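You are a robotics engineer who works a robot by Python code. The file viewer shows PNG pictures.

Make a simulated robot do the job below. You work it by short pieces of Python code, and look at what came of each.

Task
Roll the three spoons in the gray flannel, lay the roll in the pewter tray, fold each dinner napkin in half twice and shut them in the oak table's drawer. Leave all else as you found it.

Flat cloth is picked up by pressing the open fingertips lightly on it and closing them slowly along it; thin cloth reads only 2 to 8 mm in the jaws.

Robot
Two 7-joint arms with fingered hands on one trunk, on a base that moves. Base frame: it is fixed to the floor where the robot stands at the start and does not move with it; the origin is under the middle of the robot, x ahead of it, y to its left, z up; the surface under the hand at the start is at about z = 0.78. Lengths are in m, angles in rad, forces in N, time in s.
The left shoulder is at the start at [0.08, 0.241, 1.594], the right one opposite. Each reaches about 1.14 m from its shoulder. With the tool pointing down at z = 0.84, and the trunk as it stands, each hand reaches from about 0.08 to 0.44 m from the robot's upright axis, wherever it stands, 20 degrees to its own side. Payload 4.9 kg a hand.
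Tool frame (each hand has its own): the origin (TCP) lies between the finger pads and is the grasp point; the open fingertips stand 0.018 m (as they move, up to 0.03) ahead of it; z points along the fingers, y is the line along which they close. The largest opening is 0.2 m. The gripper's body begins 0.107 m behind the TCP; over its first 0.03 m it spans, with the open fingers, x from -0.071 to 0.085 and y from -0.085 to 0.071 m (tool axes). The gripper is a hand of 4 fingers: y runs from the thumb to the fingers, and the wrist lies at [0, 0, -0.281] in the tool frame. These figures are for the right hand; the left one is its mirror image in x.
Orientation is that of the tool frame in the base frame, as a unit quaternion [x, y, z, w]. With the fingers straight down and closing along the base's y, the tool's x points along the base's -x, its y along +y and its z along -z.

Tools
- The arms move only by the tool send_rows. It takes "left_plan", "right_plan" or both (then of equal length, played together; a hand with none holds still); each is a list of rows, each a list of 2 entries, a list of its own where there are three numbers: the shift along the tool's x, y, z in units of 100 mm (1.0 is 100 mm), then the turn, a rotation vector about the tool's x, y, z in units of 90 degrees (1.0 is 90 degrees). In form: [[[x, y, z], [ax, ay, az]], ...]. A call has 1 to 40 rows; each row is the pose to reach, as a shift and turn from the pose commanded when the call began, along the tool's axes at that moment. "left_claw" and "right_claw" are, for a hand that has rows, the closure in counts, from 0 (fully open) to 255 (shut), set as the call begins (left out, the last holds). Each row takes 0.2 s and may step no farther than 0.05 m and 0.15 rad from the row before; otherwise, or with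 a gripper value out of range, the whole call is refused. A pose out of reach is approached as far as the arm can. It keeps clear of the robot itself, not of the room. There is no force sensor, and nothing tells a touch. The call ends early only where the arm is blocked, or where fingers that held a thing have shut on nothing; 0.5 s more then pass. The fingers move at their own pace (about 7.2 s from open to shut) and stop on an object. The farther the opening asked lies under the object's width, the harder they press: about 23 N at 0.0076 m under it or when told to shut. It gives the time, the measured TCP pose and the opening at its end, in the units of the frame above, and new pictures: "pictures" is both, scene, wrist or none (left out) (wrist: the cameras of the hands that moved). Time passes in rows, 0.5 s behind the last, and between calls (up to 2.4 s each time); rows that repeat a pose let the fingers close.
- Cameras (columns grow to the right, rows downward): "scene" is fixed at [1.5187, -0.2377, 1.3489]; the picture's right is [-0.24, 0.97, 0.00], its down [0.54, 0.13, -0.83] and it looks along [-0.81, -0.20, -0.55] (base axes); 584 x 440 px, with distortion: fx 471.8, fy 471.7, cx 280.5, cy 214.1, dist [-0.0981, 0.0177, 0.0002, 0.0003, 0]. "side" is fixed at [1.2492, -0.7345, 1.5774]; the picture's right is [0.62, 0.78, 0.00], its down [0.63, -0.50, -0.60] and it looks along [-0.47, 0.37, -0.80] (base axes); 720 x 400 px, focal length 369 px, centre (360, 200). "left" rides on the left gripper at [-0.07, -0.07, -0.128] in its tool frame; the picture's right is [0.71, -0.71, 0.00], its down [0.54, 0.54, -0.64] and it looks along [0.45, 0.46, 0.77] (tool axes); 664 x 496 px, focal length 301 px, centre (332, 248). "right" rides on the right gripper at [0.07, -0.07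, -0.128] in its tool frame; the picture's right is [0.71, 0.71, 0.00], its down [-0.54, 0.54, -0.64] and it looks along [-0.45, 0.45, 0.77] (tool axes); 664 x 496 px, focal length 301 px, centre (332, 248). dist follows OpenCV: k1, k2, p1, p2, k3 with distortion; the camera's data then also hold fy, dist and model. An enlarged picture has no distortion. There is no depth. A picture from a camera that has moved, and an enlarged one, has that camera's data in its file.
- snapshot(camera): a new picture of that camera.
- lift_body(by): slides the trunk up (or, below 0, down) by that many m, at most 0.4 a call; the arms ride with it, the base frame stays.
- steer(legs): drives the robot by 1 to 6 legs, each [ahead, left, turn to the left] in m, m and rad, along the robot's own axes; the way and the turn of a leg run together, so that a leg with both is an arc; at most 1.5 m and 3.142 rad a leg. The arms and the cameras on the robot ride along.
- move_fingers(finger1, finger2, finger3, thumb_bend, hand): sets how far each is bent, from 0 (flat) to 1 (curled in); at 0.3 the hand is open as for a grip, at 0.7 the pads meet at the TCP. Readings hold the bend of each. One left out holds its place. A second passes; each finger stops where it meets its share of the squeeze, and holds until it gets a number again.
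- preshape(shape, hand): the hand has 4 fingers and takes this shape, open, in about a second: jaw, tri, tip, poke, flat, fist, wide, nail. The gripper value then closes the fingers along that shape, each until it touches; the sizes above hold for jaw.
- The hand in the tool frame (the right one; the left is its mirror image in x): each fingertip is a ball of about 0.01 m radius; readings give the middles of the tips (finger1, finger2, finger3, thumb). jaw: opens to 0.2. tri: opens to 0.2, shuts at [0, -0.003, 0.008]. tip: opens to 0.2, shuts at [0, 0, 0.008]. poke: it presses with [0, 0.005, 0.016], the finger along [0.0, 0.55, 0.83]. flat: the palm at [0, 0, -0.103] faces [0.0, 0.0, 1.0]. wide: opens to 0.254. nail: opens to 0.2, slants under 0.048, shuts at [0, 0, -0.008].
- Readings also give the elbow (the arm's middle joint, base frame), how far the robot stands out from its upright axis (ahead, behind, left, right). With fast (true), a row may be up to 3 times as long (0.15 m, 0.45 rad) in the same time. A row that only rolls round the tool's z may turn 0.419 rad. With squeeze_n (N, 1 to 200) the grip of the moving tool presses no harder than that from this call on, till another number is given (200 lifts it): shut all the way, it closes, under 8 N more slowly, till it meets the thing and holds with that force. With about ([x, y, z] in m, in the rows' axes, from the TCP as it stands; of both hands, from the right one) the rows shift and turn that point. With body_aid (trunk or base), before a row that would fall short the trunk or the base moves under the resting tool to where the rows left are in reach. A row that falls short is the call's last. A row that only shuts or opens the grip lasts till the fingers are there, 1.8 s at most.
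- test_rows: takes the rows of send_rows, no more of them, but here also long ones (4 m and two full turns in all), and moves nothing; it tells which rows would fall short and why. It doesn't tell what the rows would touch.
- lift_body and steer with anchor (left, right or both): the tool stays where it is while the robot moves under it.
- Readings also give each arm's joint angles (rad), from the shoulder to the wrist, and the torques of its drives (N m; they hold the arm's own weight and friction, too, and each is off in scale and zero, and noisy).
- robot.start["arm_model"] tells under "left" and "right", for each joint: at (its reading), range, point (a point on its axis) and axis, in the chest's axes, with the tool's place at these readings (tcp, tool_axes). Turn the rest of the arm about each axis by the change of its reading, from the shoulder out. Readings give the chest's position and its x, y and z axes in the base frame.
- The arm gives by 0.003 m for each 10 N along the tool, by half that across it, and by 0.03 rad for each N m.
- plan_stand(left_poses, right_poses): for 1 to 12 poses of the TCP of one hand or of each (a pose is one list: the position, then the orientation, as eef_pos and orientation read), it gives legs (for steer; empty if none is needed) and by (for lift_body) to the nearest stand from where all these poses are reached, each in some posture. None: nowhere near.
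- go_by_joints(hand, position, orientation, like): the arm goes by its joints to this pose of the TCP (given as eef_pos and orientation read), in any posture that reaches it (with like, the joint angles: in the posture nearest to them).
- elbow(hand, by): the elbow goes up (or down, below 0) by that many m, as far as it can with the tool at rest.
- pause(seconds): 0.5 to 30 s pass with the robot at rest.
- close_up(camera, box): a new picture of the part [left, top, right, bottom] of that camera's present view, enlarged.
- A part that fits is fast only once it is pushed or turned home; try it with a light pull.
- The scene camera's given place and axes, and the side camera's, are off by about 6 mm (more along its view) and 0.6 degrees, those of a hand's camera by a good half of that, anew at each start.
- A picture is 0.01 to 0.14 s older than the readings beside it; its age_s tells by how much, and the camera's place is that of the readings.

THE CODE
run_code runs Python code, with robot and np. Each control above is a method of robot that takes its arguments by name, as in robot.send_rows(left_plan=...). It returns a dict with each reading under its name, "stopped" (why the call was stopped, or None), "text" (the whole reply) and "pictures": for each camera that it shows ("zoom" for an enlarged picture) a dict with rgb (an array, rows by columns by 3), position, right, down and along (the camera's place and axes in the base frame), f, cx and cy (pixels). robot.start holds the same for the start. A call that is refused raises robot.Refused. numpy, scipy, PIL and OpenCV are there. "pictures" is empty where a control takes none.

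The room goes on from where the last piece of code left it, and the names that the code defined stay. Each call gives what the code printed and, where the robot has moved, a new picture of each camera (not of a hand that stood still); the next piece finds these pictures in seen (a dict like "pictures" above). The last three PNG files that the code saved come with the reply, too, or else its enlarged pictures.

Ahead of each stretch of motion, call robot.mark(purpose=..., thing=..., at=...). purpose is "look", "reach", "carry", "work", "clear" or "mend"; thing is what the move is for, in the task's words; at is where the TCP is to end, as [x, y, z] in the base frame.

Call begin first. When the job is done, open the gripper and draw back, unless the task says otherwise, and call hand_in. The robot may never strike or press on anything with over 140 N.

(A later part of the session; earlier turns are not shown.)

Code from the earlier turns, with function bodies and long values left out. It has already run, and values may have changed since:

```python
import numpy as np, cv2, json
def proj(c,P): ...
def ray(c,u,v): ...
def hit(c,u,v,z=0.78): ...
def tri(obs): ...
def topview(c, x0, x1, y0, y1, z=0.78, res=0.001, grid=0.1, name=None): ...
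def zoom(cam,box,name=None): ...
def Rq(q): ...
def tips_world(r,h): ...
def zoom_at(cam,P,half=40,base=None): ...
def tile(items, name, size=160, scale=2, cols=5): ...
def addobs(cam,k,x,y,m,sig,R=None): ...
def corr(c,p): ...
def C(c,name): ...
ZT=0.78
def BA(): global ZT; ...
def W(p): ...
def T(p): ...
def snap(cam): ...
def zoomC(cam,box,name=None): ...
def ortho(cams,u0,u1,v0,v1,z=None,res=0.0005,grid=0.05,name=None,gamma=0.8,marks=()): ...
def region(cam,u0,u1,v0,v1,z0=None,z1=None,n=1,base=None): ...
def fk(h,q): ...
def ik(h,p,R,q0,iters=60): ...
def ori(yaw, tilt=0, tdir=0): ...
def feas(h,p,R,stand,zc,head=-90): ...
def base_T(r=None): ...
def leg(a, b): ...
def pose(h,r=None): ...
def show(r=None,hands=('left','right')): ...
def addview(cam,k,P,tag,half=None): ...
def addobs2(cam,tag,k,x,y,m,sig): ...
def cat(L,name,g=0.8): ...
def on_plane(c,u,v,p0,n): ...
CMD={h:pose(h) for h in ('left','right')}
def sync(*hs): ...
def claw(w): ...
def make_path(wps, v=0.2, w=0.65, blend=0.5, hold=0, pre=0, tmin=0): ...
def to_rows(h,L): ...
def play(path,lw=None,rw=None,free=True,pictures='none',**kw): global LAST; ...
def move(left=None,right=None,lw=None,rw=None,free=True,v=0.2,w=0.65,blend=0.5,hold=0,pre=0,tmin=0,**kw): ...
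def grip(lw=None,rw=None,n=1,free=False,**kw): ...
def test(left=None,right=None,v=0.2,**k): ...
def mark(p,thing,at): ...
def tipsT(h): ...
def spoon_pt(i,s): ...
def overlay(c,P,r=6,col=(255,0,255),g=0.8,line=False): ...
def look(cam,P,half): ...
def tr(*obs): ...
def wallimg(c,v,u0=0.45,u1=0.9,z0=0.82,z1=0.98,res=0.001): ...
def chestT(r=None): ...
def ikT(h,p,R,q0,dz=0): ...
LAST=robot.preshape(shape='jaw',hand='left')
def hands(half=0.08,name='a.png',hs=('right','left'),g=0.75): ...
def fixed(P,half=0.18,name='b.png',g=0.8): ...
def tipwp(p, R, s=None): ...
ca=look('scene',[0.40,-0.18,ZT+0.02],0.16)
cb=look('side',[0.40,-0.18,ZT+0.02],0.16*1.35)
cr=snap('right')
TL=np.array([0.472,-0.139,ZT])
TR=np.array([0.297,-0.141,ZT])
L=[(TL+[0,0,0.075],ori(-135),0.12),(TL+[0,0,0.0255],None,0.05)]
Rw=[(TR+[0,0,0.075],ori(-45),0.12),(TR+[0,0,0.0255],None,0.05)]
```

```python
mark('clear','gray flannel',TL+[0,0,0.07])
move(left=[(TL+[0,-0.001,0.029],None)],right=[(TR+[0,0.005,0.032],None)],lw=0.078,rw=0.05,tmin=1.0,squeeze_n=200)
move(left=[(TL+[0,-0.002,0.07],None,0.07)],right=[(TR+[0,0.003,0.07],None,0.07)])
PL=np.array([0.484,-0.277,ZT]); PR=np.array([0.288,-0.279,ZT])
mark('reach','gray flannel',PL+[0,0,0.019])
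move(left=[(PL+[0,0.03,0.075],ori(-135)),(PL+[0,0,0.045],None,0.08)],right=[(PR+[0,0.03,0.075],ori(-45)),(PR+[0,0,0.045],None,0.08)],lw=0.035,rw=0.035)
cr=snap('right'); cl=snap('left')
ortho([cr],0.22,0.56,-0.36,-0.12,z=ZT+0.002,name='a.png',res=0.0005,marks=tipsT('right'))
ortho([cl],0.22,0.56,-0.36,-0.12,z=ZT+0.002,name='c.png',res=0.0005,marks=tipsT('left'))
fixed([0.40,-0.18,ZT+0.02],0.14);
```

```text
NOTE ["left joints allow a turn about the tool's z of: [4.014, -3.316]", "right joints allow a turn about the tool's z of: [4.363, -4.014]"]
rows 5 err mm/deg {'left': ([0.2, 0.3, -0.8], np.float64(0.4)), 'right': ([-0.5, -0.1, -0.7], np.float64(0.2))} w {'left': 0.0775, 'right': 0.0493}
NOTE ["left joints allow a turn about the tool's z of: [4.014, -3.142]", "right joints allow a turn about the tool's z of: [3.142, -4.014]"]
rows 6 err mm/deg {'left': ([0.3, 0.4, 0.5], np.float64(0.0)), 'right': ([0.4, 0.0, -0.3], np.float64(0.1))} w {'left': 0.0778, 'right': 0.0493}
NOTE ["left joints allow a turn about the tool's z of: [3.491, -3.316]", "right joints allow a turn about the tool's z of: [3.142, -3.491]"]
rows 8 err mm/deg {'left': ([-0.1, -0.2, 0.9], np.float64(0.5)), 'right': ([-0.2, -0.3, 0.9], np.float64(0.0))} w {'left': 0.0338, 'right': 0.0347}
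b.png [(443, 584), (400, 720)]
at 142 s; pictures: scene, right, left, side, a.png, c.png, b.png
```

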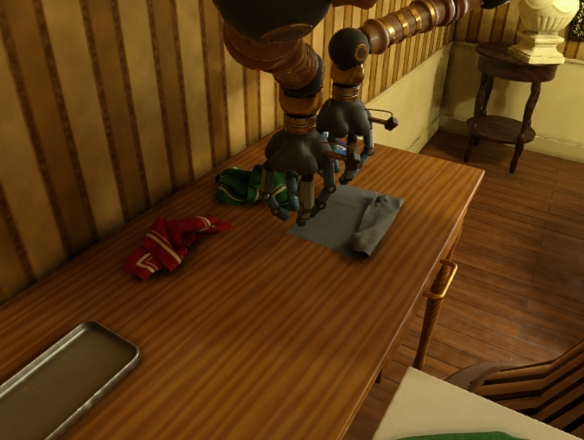

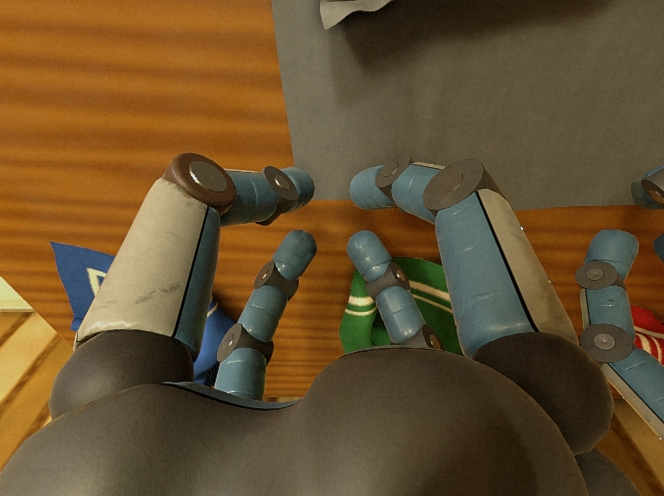

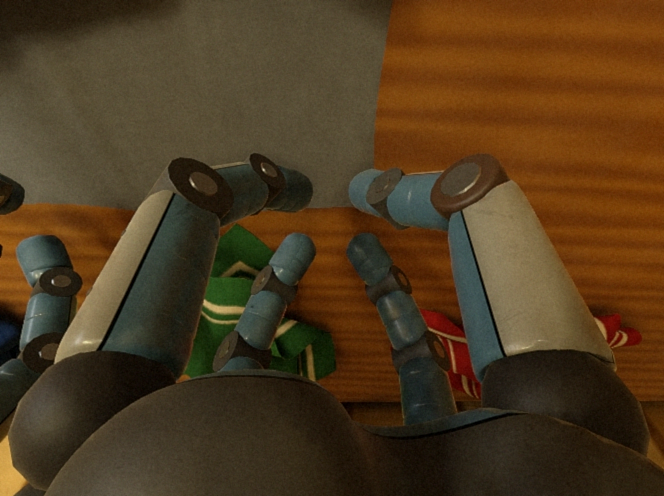

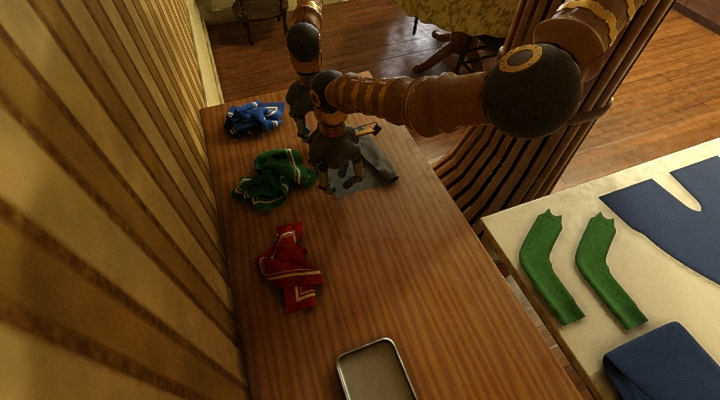

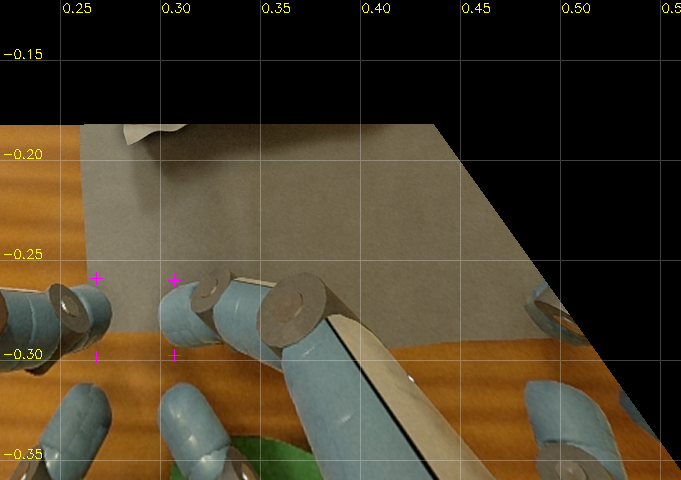

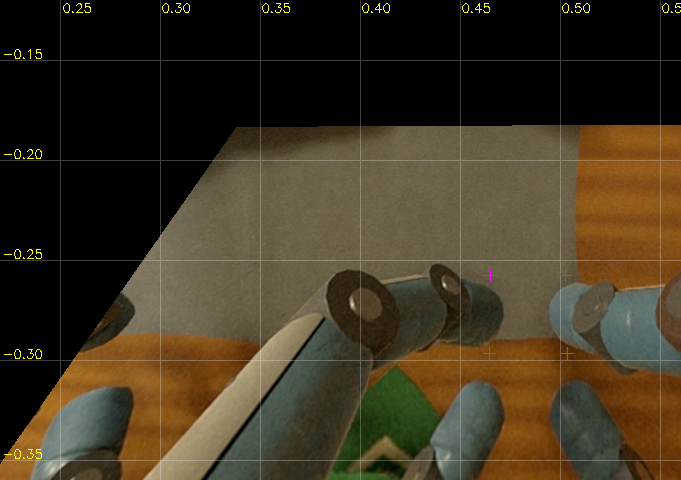

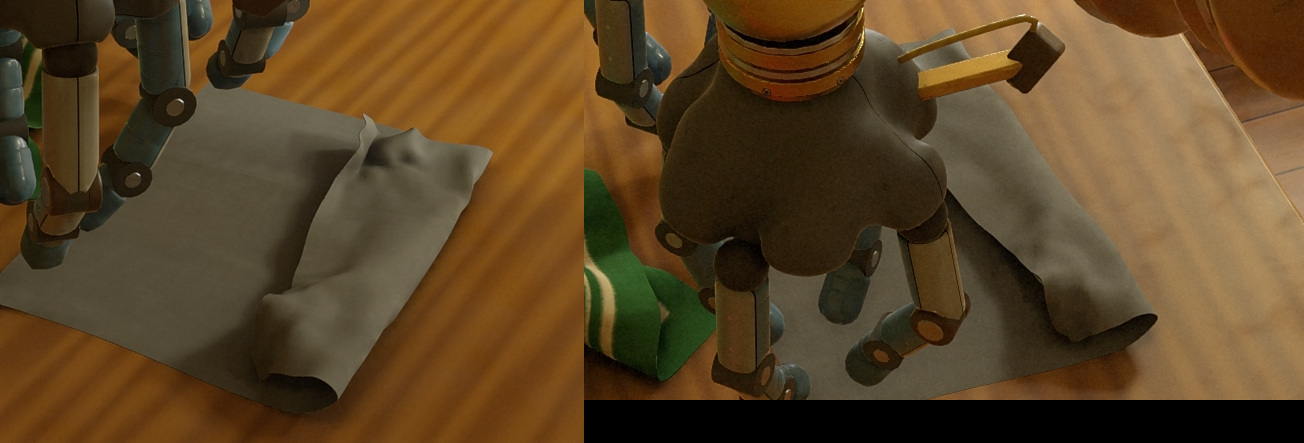

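```python
PL=np.array([0.484,-0.279,ZT]); PR=np.array([0.291,-0.277,ZT])
move(left=[(PL+[0,0,0.018],ori(-135),0.045)],right=[(PR+[0,0,0.018],ori(-45),0.045)],free=False)
move(left=[(PL+[0,0.007,0.018],None)],right=[(PR+[0,0.007,0.018],None)],lw=0,rw=0,tmin=1.6,free=False)
print(LAST['left_fingertips'],LAST['right_fingertips'])
mark('work','gray flannel',[0.487,-0.10,ZT+0.04])
L=[([0.484,-0.262,ZT+0.04],None,0.05),tipwp([0.485,-0.225,ZT+0.062],ori(-135,8,-90)),tipwp([0.487,-0.175,ZT+0.075],ori(-135,25,-90))]
Rw=[([0.291,-0.260,ZT+0.04],None,0.05),tipwp([0.290,-0.225,ZT+0.062],ori(-45,8,-90)),tipwp([0.288,-0.175,ZT+0.072],ori(-45,25,-90))]
move(left=L,right=Rw,v=0.06,w=0.45)
hands(0.16); fixed([0.42,-0.16,ZT+0.03],0.14);
```

```text
NOTE ["left joints allow a turn about the tool's z of: [3.491, -3.316]", "right joints allow a turn about the tool's z of: [3.142, -3.491]"]
rows 6 err mm/deg {'left': ([0.2, -0.8, 2.1], np.float64(0.3)), 'right': ([0.0, -0.1, 2.3], np.float64(0.2))} w {'left': 0.0353, 'right': 0.0353}
NOTE ["left joints allow a turn about the tool's z of: [3.491, -3.316]", "right joints allow a turn about the tool's z of: [3.142, -3.491]"]
rows 8 err mm/deg {'left': ([1.2, -3.3, 5.2], np.float64(0.7)), 'right': ([-0.5, -3.1, 5.0], np.float64(0.7))} w {'left': 0.0, 'right': 0.0}
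[[-0.0126, -0.0035, 0.0047], [-0.0044, 0.0058, 0.0109], [0.007, 0.0028, 0.0122], [0.0003, -0.0079, 0.0097]] [[0.0151, -0.005, 0.0049], [0.0043, 0.003, 0.0095], [-0.0079, 0.0023, 0.0118], [0.0002, -0.0085, 0.0111]]
NOTE ["left joints allow a turn about the tool's z of: [4.538, -3.142]", "right joints allow a turn about the tool's z of: [3.142, -4.538]"]
rows 14 err mm/deg {'left': ([0.5, -0.5, -0.1], np.float64(0.3)), 'right': ([0.3, -0.0, -0.6], np.float64(0.1))} w {'left': 0.0, 'right': 0.0019}
a.png [(496, 664), (496, 664)]
b.png [(443, 584), (400, 720)]
at 151 s; pictures: scene, right, left, side, a.png, b.png
```

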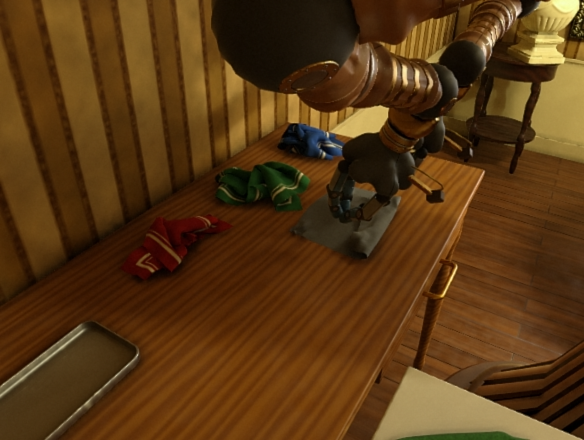

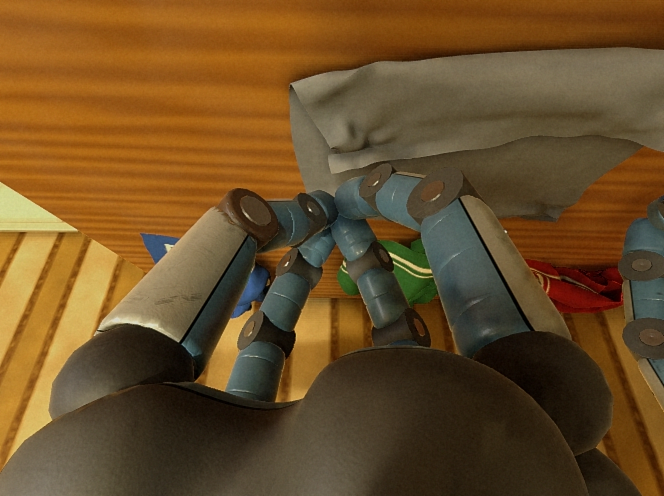

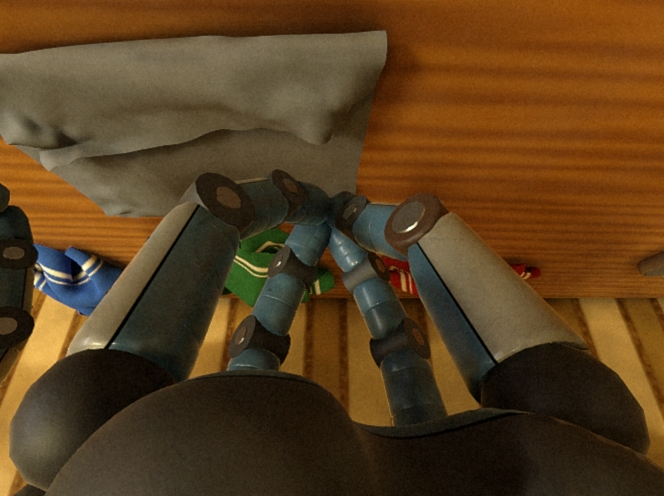

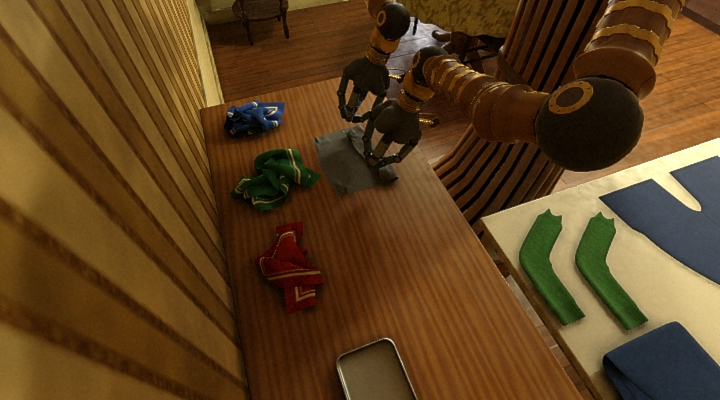

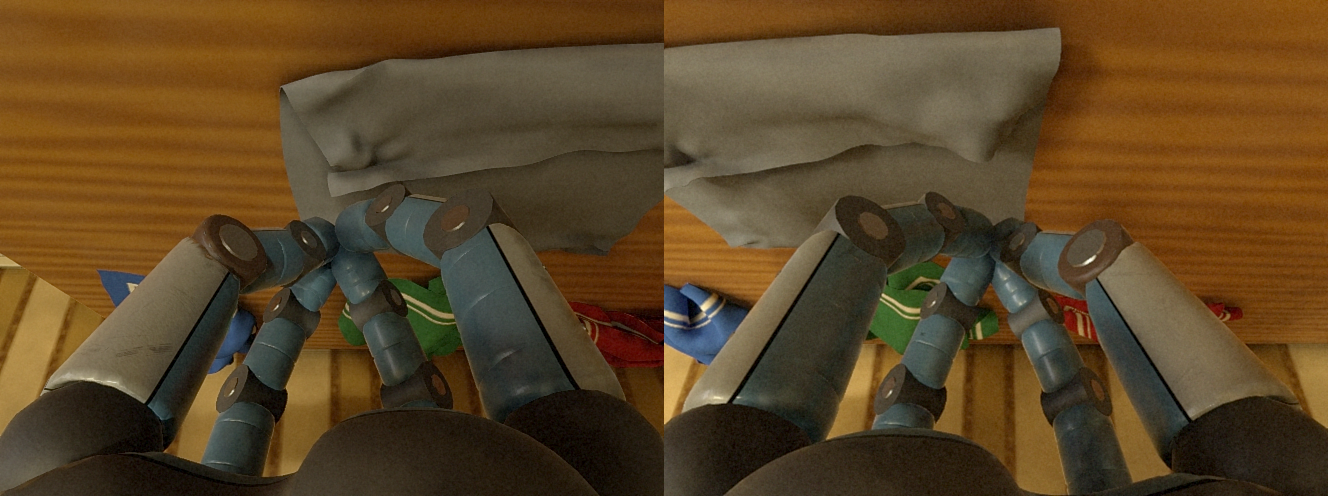

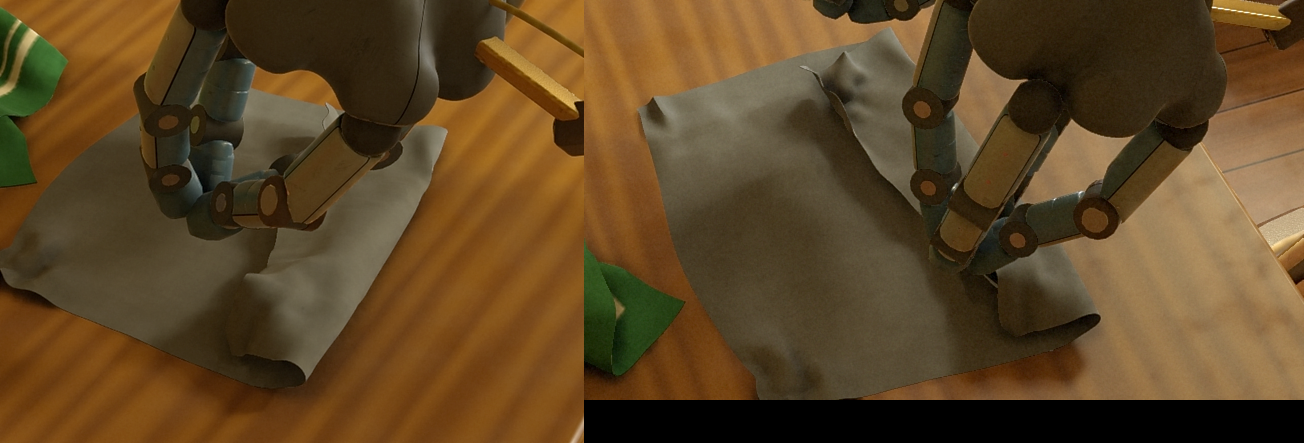

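```python
ortho(region('side',0.22,0.56,-0.33,-0.08),0.22,0.56,-0.36,-0.08,z=ZT+0.002,name='a.png',res=0.0005)
ortho(region('scene',0.22,0.56,-0.33,-0.08),0.22,0.56,-0.36,-0.08,z=ZT+0.002,name='b.png',res=0.0005)
```

```text
at 151 s; pictures: a.png, b.png
```

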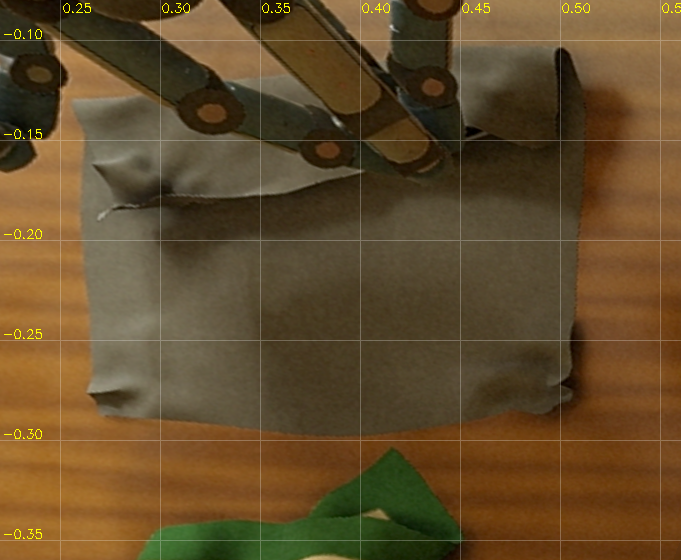

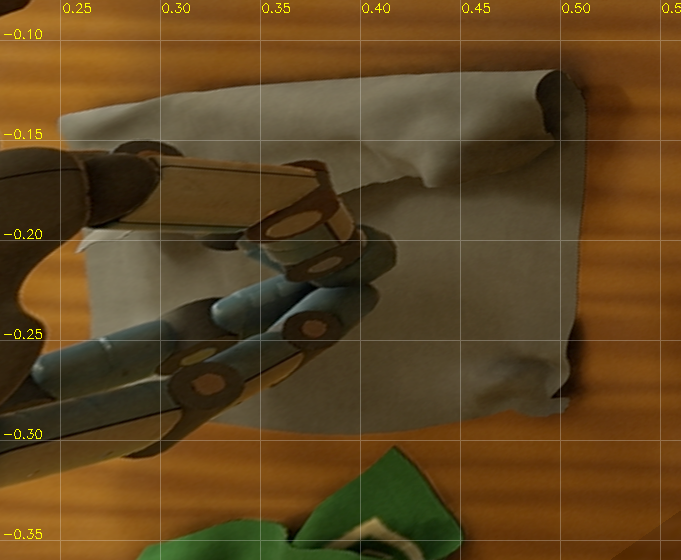

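```python
PL=np.array([0.485,-0.268,ZT]); PR=np.array([0.286,-0.272,ZT])
mark('mend','gray flannel',PL+[0,0,0.016])
move(left=[(PL+[0,0.01,0.06],ori(-135),0.1),(PL+[0,0,0.0165],None,0.05)],right=[(PR+[0,0.01,0.06],ori(-45),0.1),(PR+[0,0,0.0165],None,0.05)],lw=0.056,rw=0.056,free=False)
hands(0.08,'c.png')
PL=PL+[-0.007,0.012,0]; PR=PR+[0.007,0.012,0]
move(left=[(PL+[0,0,0.0165],None)],right=[(PR+[0,0,0.0165],None)],lw=0,rw=0,tmin=2.0,blend=0.3,free=False)
print(LAST['left_fingertips'],LAST['right_fingertips'])
hands(0.08); fixed([0.42,-0.22,ZT+0.03],0.14);
```

```text
NOTE ["left joints allow a turn about the tool's z of: [3.491, -3.316]", "right joints allow a turn about the tool's z of: [3.142, -3.491]"]
rows 12 err mm/deg {'left': ([0.1, 0.6, 3.4], np.float64(0.3)), 'right': ([-0.6, 0.2, 3.5], np.float64(0.3))} w {'left': 0.057, 'right': 0.0567}
c.png [(496, 664), (496, 664)]
NOTE ["left joints allow a turn about the tool's z of: [3.491, -3.316]", "right joints allow a turn about the tool's z of: [3.142, -3.491]"]
rows 10 err mm/deg {'left': ([0.1, -2.4, 5.7], np.float64(0.8)), 'right': ([-1.9, -2.4, 4.9], np.float64(0.7))} w {'left': 0.0019, 'right': 0.0019}
[[-0.0134, -0.0011, 0.0003], [-0.0015, 0.0086, 0.0096], [0.0103, -0.0002, 0.008], [-0.0001, -0.01, 0.0105]] [[0.0206, -0.0025, 0.0032], [0.009, 0.002, 0.0077], [-0.0036, 0.0042, 0.0107], [-0.0001, -0.0094, 0.0076]]
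a.png [(496, 664), (496, 664)]
b.png [(443, 584), (400, 720)]
at 159 s; pictures: scene, right, left, side, c.png, a.png, b.png
```

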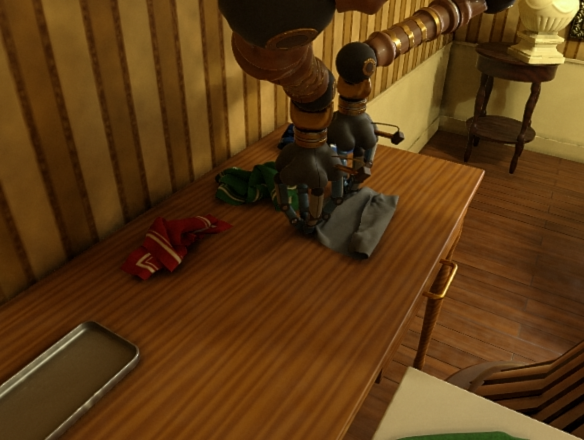

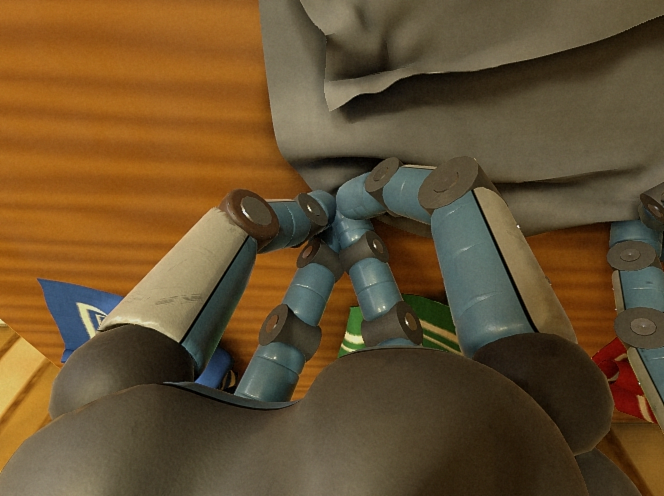

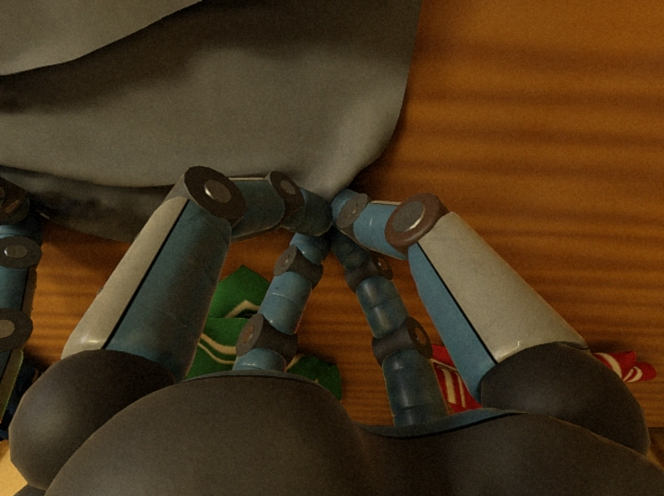

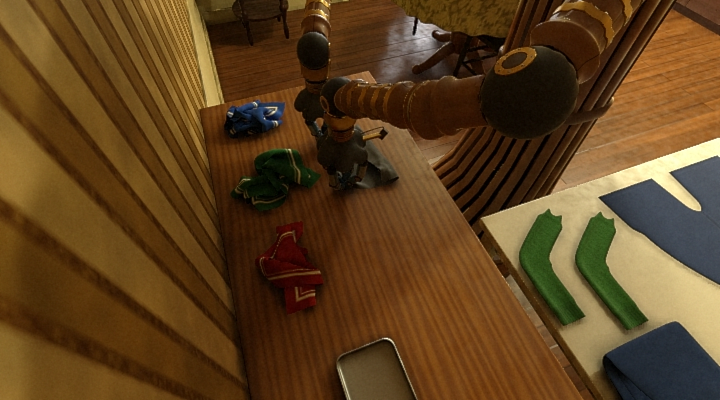

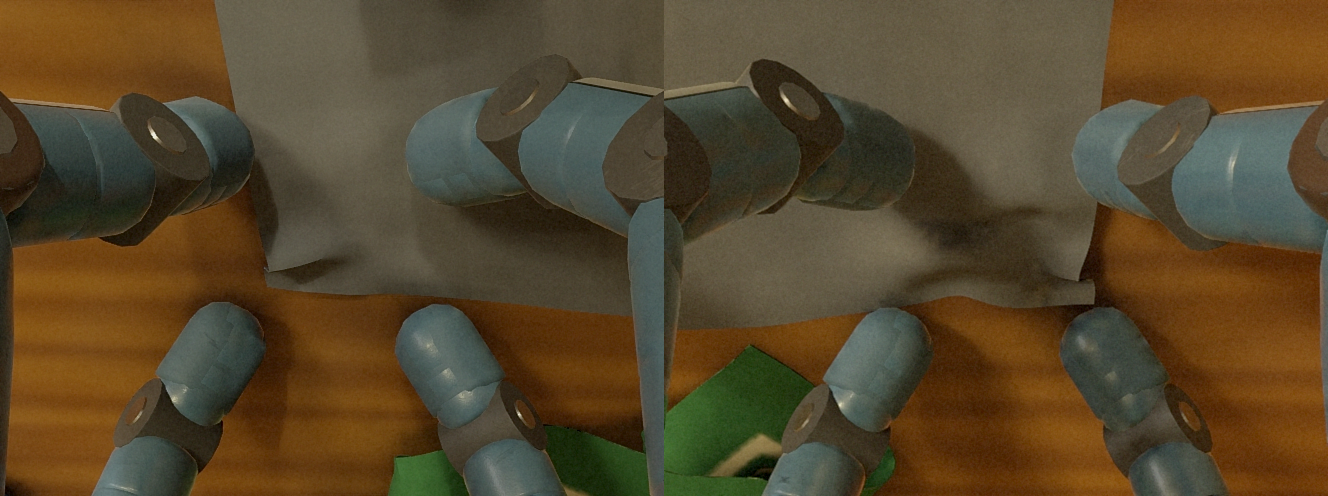

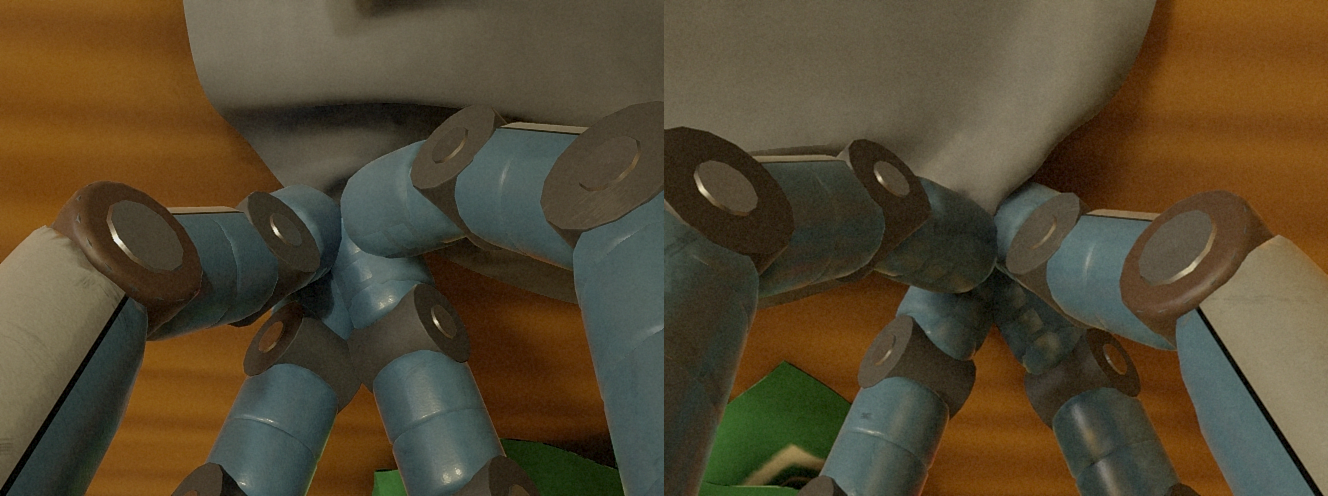

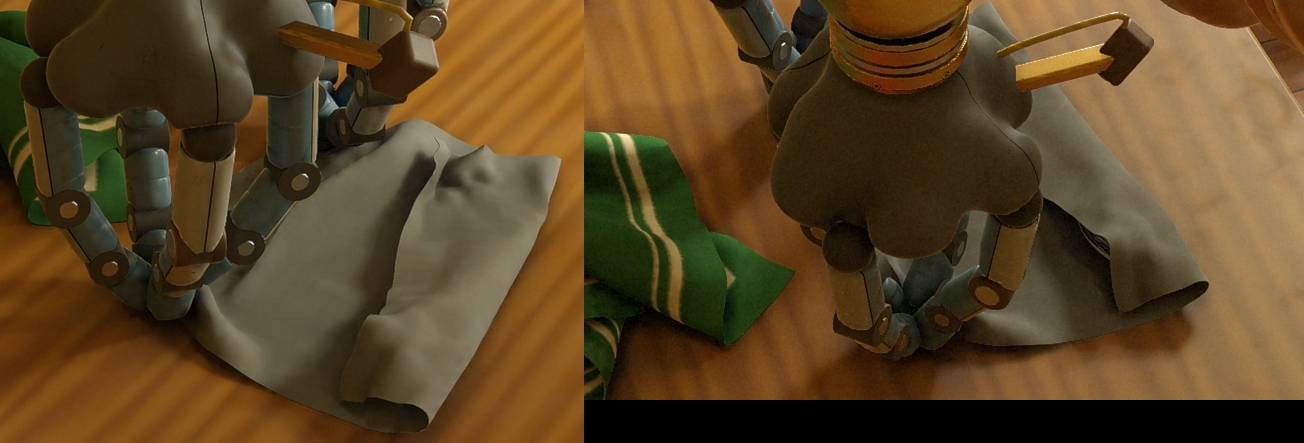

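```python
mark('work','gray flannel',[0.487,-0.10,ZT+0.04])
move(left=[(PL+[0,0.004,0.035],None,0.05),(PL+[0,0.015,0.052],None,0.05)],right=[(PR+[0,0.004,0.035],None,0.05),(PR+[0,0.015,0.052],None,0.05)])
print(LAST['left_fingertips'],LAST['right_fingertips'])
hands(0.12); fixed([0.42,-0.22,ZT+0.03],0.15);
```

```text
NOTE ["left joints allow a turn about the tool's z of: [3.665, -3.316]", "right joints allow a turn about the tool's z of: [3.142, -3.665]"]
rows 7 err mm/deg {'left': ([0.1, -0.1, -0.3], np.float64(0.4)), 'right': ([-0.2, -0.2, 0.3], np.float64(0.2))} w {'left': 0.0015, 'right': 0.0034}
[[-0.0144, -0.0007, -0.0003], [-0.0023, 0.008, 0.0111], [0.0094, -0.0001, 0.0076], [0.0002, -0.0102, 0.0088]] [[0.0239, -0.0025, 0.005], [0.0076, 0.0065, 0.0078], [-0.0084, 0.0061, 0.0081], [0.0006, -0.0085, 0.0078]]
a.png [(496, 664), (496, 664)]
b.png [(443, 584), (400, 720)]
at 160 s; pictures: scene, right, left, side, a.png, b.png
```

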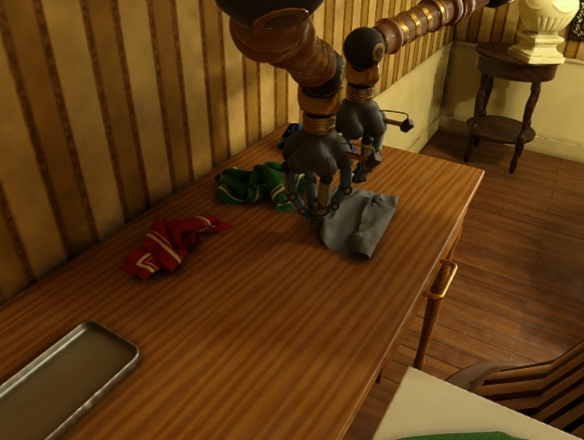

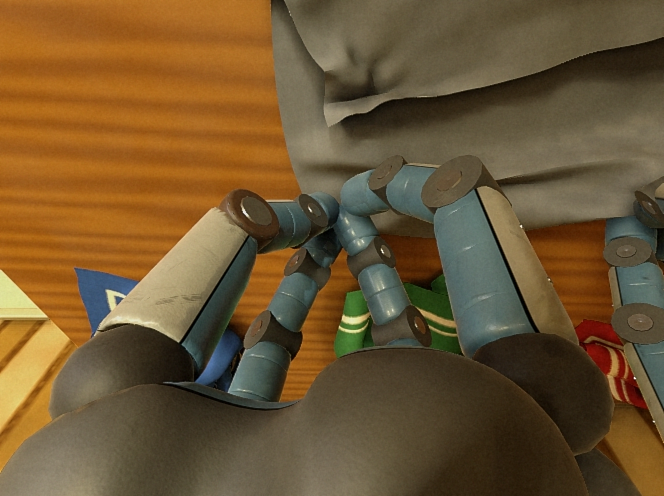

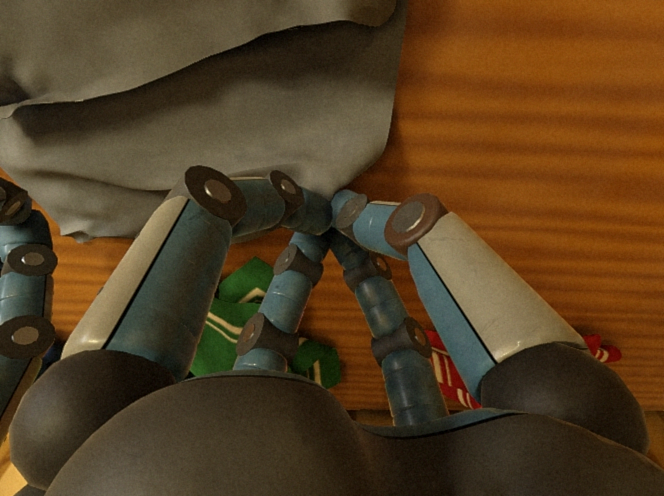

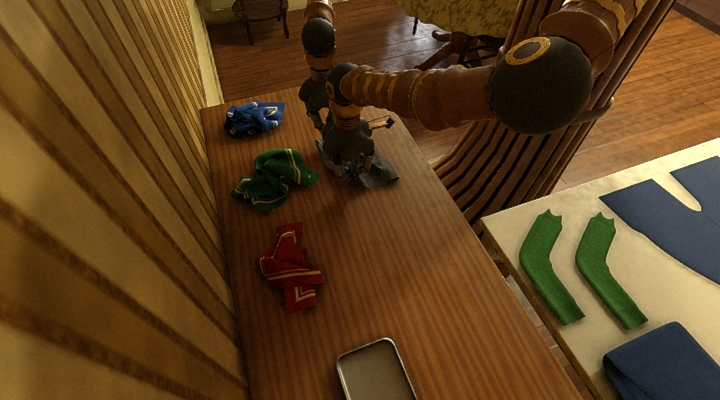

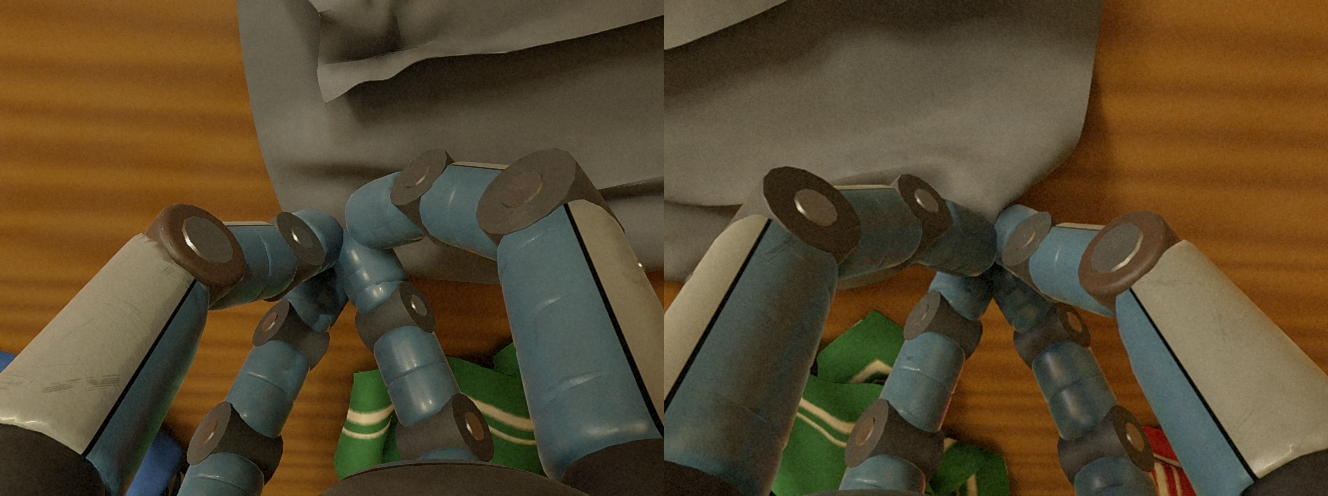

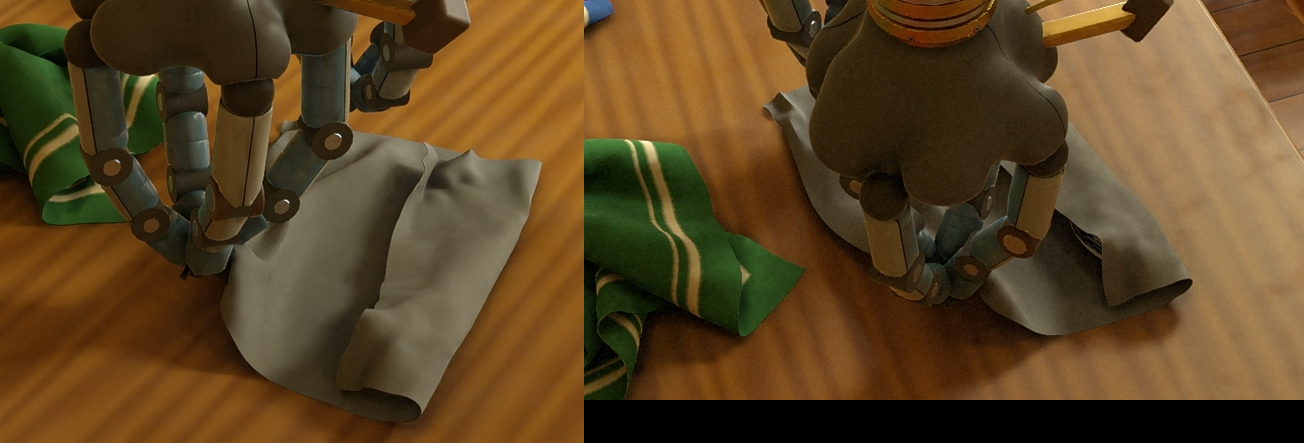

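```python
mark('mend','gray flannel',[0.299,-0.26,ZT+0.0165])
move(right=[([0.298,-0.258,ZT+0.048],ori(-45))],rw=0.052,tmin=1.4)
cr=look('right',[0.30,-0.25,ZT],0.12)
ortho([snap('right'),cr],0.22,0.42,-0.34,-0.16,z=ZT+0.003,name='a.png',res=0.0003,marks=tipsT('right'),grid=0.02)
ortho(region('side',0.22,0.42,-0.33,-0.16),0.22,0.42,-0.34,-0.16,z=ZT+0.003,name='b.png',res=0.0003,marks=tipsT('right'),grid=0.02)
```

```text
NOTE ["right joints allow a turn about the tool's z of: [3.142, -3.491]"]
rows 7 err mm/deg {'right': ([-0.2, 0.2, 0.0], np.float64(0.2))} w {'right': 0.0521}
at 163 s; pictures: scene, right, side, a.png, b.png
```

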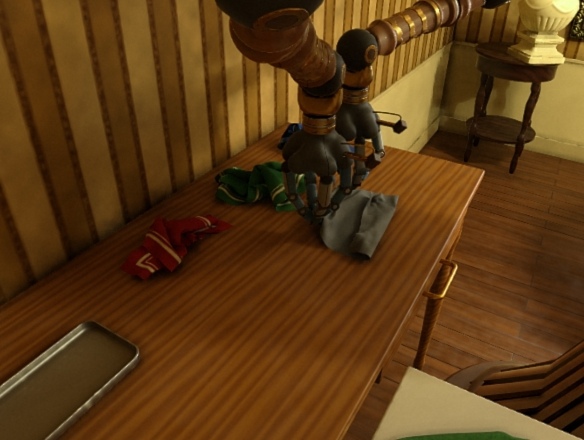

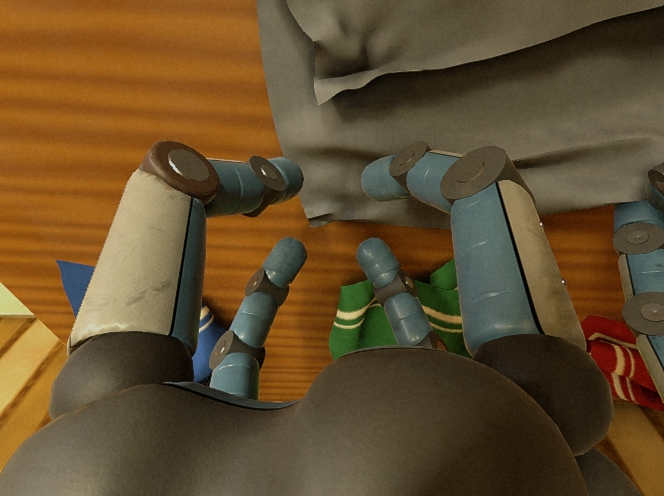

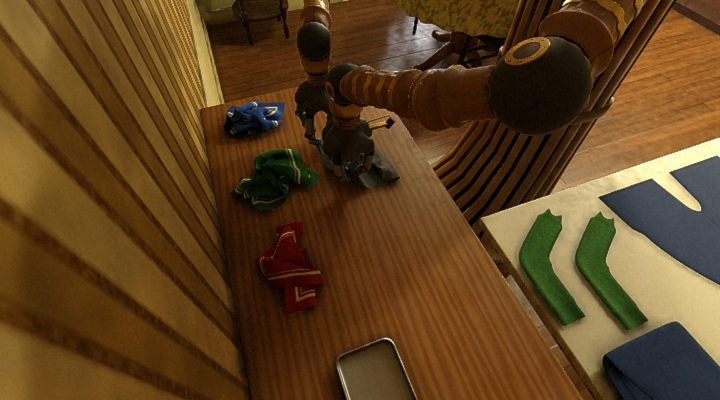

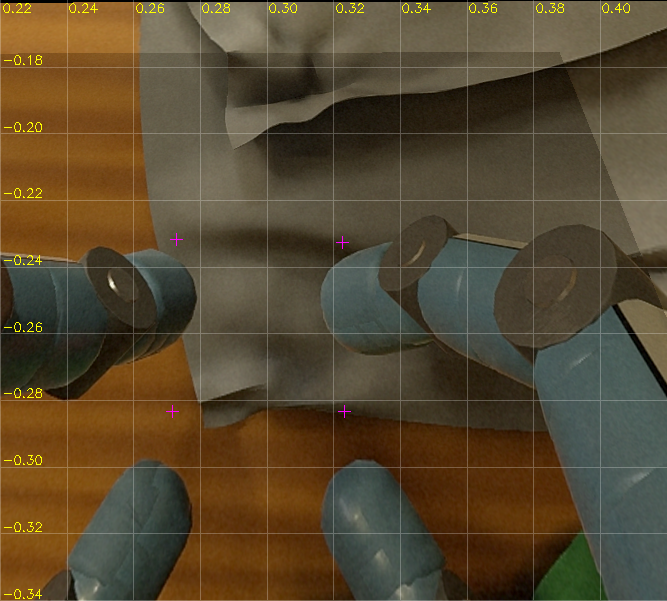

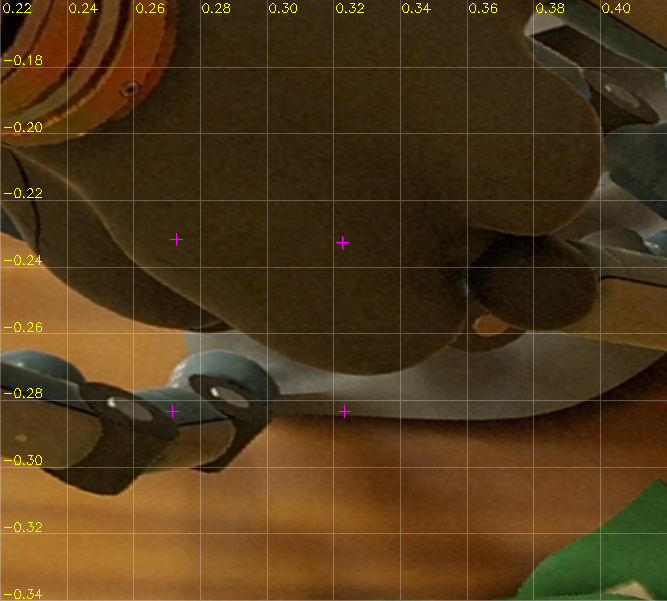

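```python
PR=np.array([0.305,-0.259,ZT]); pl=CMD['left'][0]
move(left=[(pl+[0.003,0,-0.005],None),(pl+[0.005,0,-0.012],None)],right=[(PR+[0,0,0.04],None,0.05),(PR+[0,0,0.0165],None,0.045)],free=False)
move(right=[(PR+[0,0.004,0.0165],None)],rw=0,tmin=2.0,blend=0.3,free=False)
print(LAST['right_fingertips'])
mark('work','gray flannel',[0.487,-0.10,ZT+0.04])
move(left=[(pl+[0.005,0,-0.006],None,0.05),(pl+[0.005,0.005,0.003],None,0.05)],right=[(PR+[-0.002,0.008,0.035],None,0.05),(PR+[-0.006,0.02,0.055],None,0.05)])
print(LAST['left_fingertips'],LAST['right_fingertips'])
hands(0.12); fixed([0.42,-0.22,ZT+0.03],0.15);
```

```text
NOTE ["left joints allow a turn about the tool's z of: [3.665, -3.316]", "right joints allow a turn about the tool's z of: [3.142, -3.491]"]
rows 7 err mm/deg {'left': ([0.2, 0.6, 0.1], np.float64(0.0)), 'right': ([0.3, -0.3, 3.6], np.float64(0.1))} w {'left': 0.0015, 'right': 0.0527}
NOTE ["right joints allow a turn about the tool's z of: [3.142, -3.491]"]
rows 10 err mm/deg {'right': ([1.1, -2.1, 4.5], np.float64(0.4))} w {'right': 0.0015}
[[0.0154, 0.0015, 0.0051], [-0.0002, 0.0074, 0.0088], [-0.0117, 0.0017, 0.0085], [-0.0001, -0.0109, 0.0083]]
NOTE ["left joints allow a turn about the tool's z of: [3.665, -3.316]", "right joints allow a turn about the tool's z of: [3.142, -3.665]"]
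rows 7 err mm/deg {'left': ([-1.0, -0.1, 0.0], np.float64(0.2)), 'right': ([1.1, 1.0, 0.4], np.float64(0.2))} w {'left': 0.0015, 'right': 0.0015}
[[-0.0144, -0.0007, -0.0003], [-0.0025, 0.0093, 0.0113], [0.0092, 0.0012, 0.0076], [-0.0008, -0.0095, 0.0087]] [[0.0152, 0.001, 0.0065], [-0.0002, 0.0074, 0.0088], [-0.0117, 0.0017, 0.0085], [-0.0001, -0.0109, 0.0083]]
a.png [(496, 664), (496, 664)]
b.png [(443, 584), (400, 720)]
at 171 s; pictures: scene, right, left, side, a.png, b.png
```

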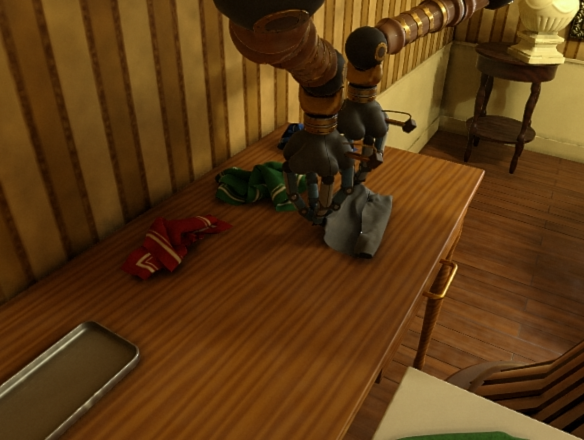

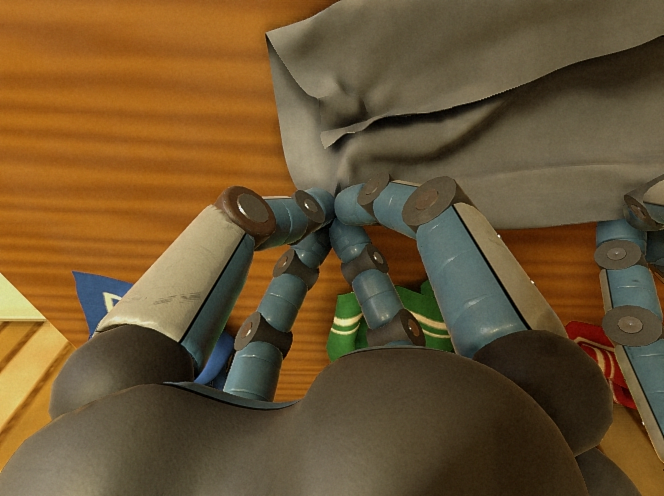

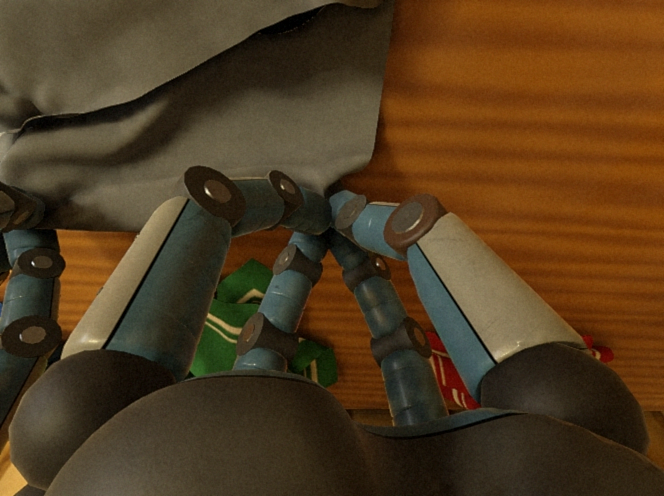

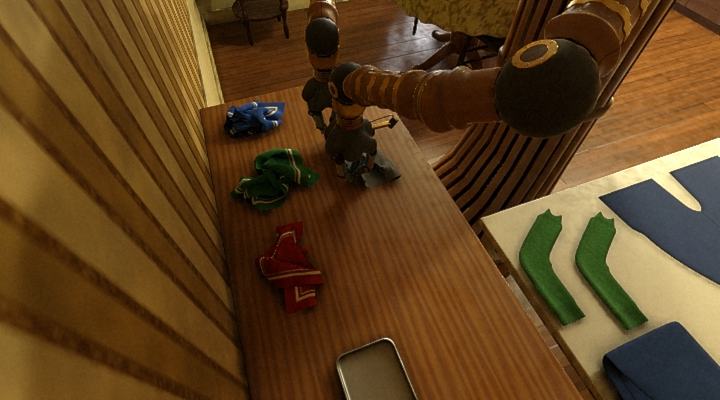

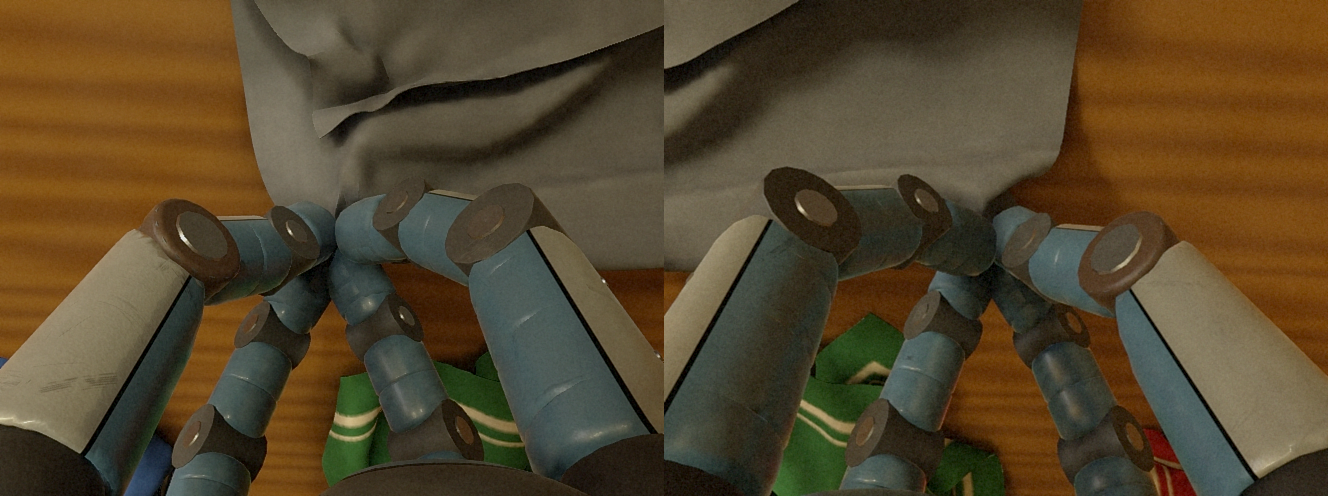

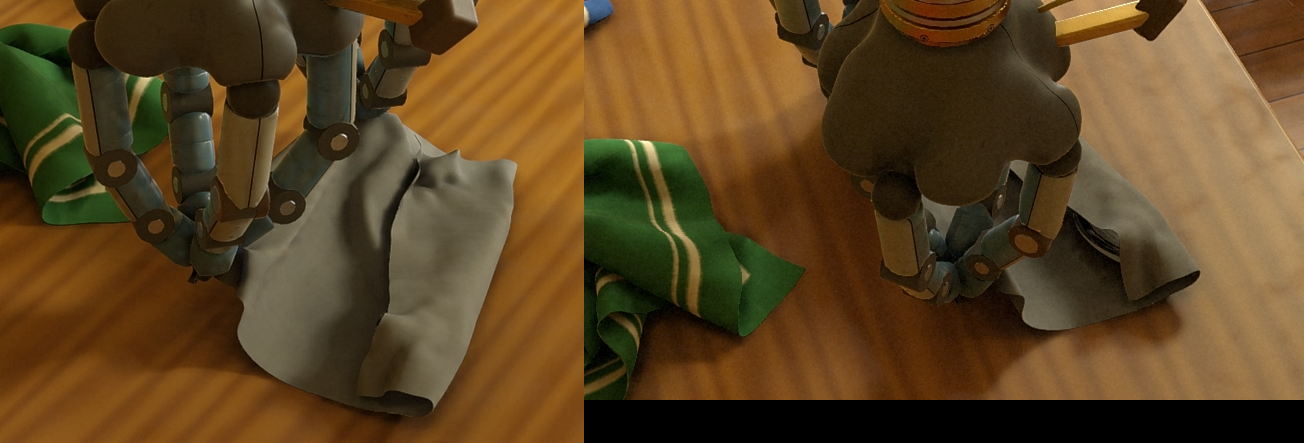

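```python
ca=look('scene',[0.42,-0.22,ZT+0.03],0.15); cr=snap('right')
tr((ca,514,163),(cr,267,35)); print(T(hit(ca,434,405,ZT+0.012)),T(hit(ca,500,240,ZT+0.012)))
L=[tipwp([0.484,-0.20,ZT+0.066],ori(-135,12,-90)),tipwp([0.486,-0.155,ZT+0.072],ori(-135,30,-90))]
Rw=[tipwp([0.299,-0.21,ZT+0.062],ori(-45,12,-90)),tipwp([0.300,-0.172,ZT+0.064],ori(-45,30,-90))]
test(left=L+[tipwp([0.487,-0.09,ZT+0.04],ori(-135,52,-90))],right=Rw+[tipwp([0.30,-0.11,ZT+0.035],ori(-45,52,-90))])
move(left=L,right=Rw,v=0.05,w=0.4)
hands(0.16); fixed([0.42,-0.16,ZT+0.03],0.14); show()
```

```text
[ 0.2677 -0.1537  0.0084] err 0.1
[ 0.50029406 -0.10372789  0.79119145] [ 0.35205654 -0.1293828   0.79119145]
TEST 10 every row is in reach
left fingertips at the last pose, as now bent (base frame): [[0.783, -0.204, 0.816], [0.779, -0.221, 0.821], [0.792, -0.225, 0.825], [0.795, -0.218, 0.814]]
right fingertips at the last pose, as now bent (base frame): [[0.615, -0.176, 0.807], [0.606, -0.185, 0.818], [0.593, -0.184, 0.821], [0.596, -0.173, 0.807]]
NOTE ["left joints allow a turn about the tool's z of: [4.538, -2.967]", "right joints allow a turn about the tool's z of: [2.967, -4.712]"]
rows 12 err mm/deg {'left': ([-0.9, 0.4, 0.1], np.float64(0.5)), 'right': ([0.5, -0.4, 0.8], np.float64(0.3))} w {'left': 0.0012, 'right': 0.0015}
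a.png [(496, 664), (496, 664)]
b.png [(443, 584), (400, 720)]
t 173.6 stopped None base [ 0.369  0.351 -1.587] chest z 1.4234
left [ 0.4851 -0.1506  0.8582] y [-0.71 -0.61  0.35] z [ 0.   -0.5  -0.87] w 0.0012 jaw q [ 0.74  1.28 -2.36  2.27  0.29 -1.4   1.15] elb [ 0.86 -0.07  1.27]
right [ 0.3005 -0.1684  0.8509] y [ 0.71 -0.62  0.35] z [-0.   -0.5  -0.87] w 0.0015 jaw q [ 0.71  1.06 -2.19  2.17  0.28 -1.48  0.94] elb [-0.1  -0.03  1.19]
at 174 s; pictures: scene, right, left, side, a.png, b.png
```

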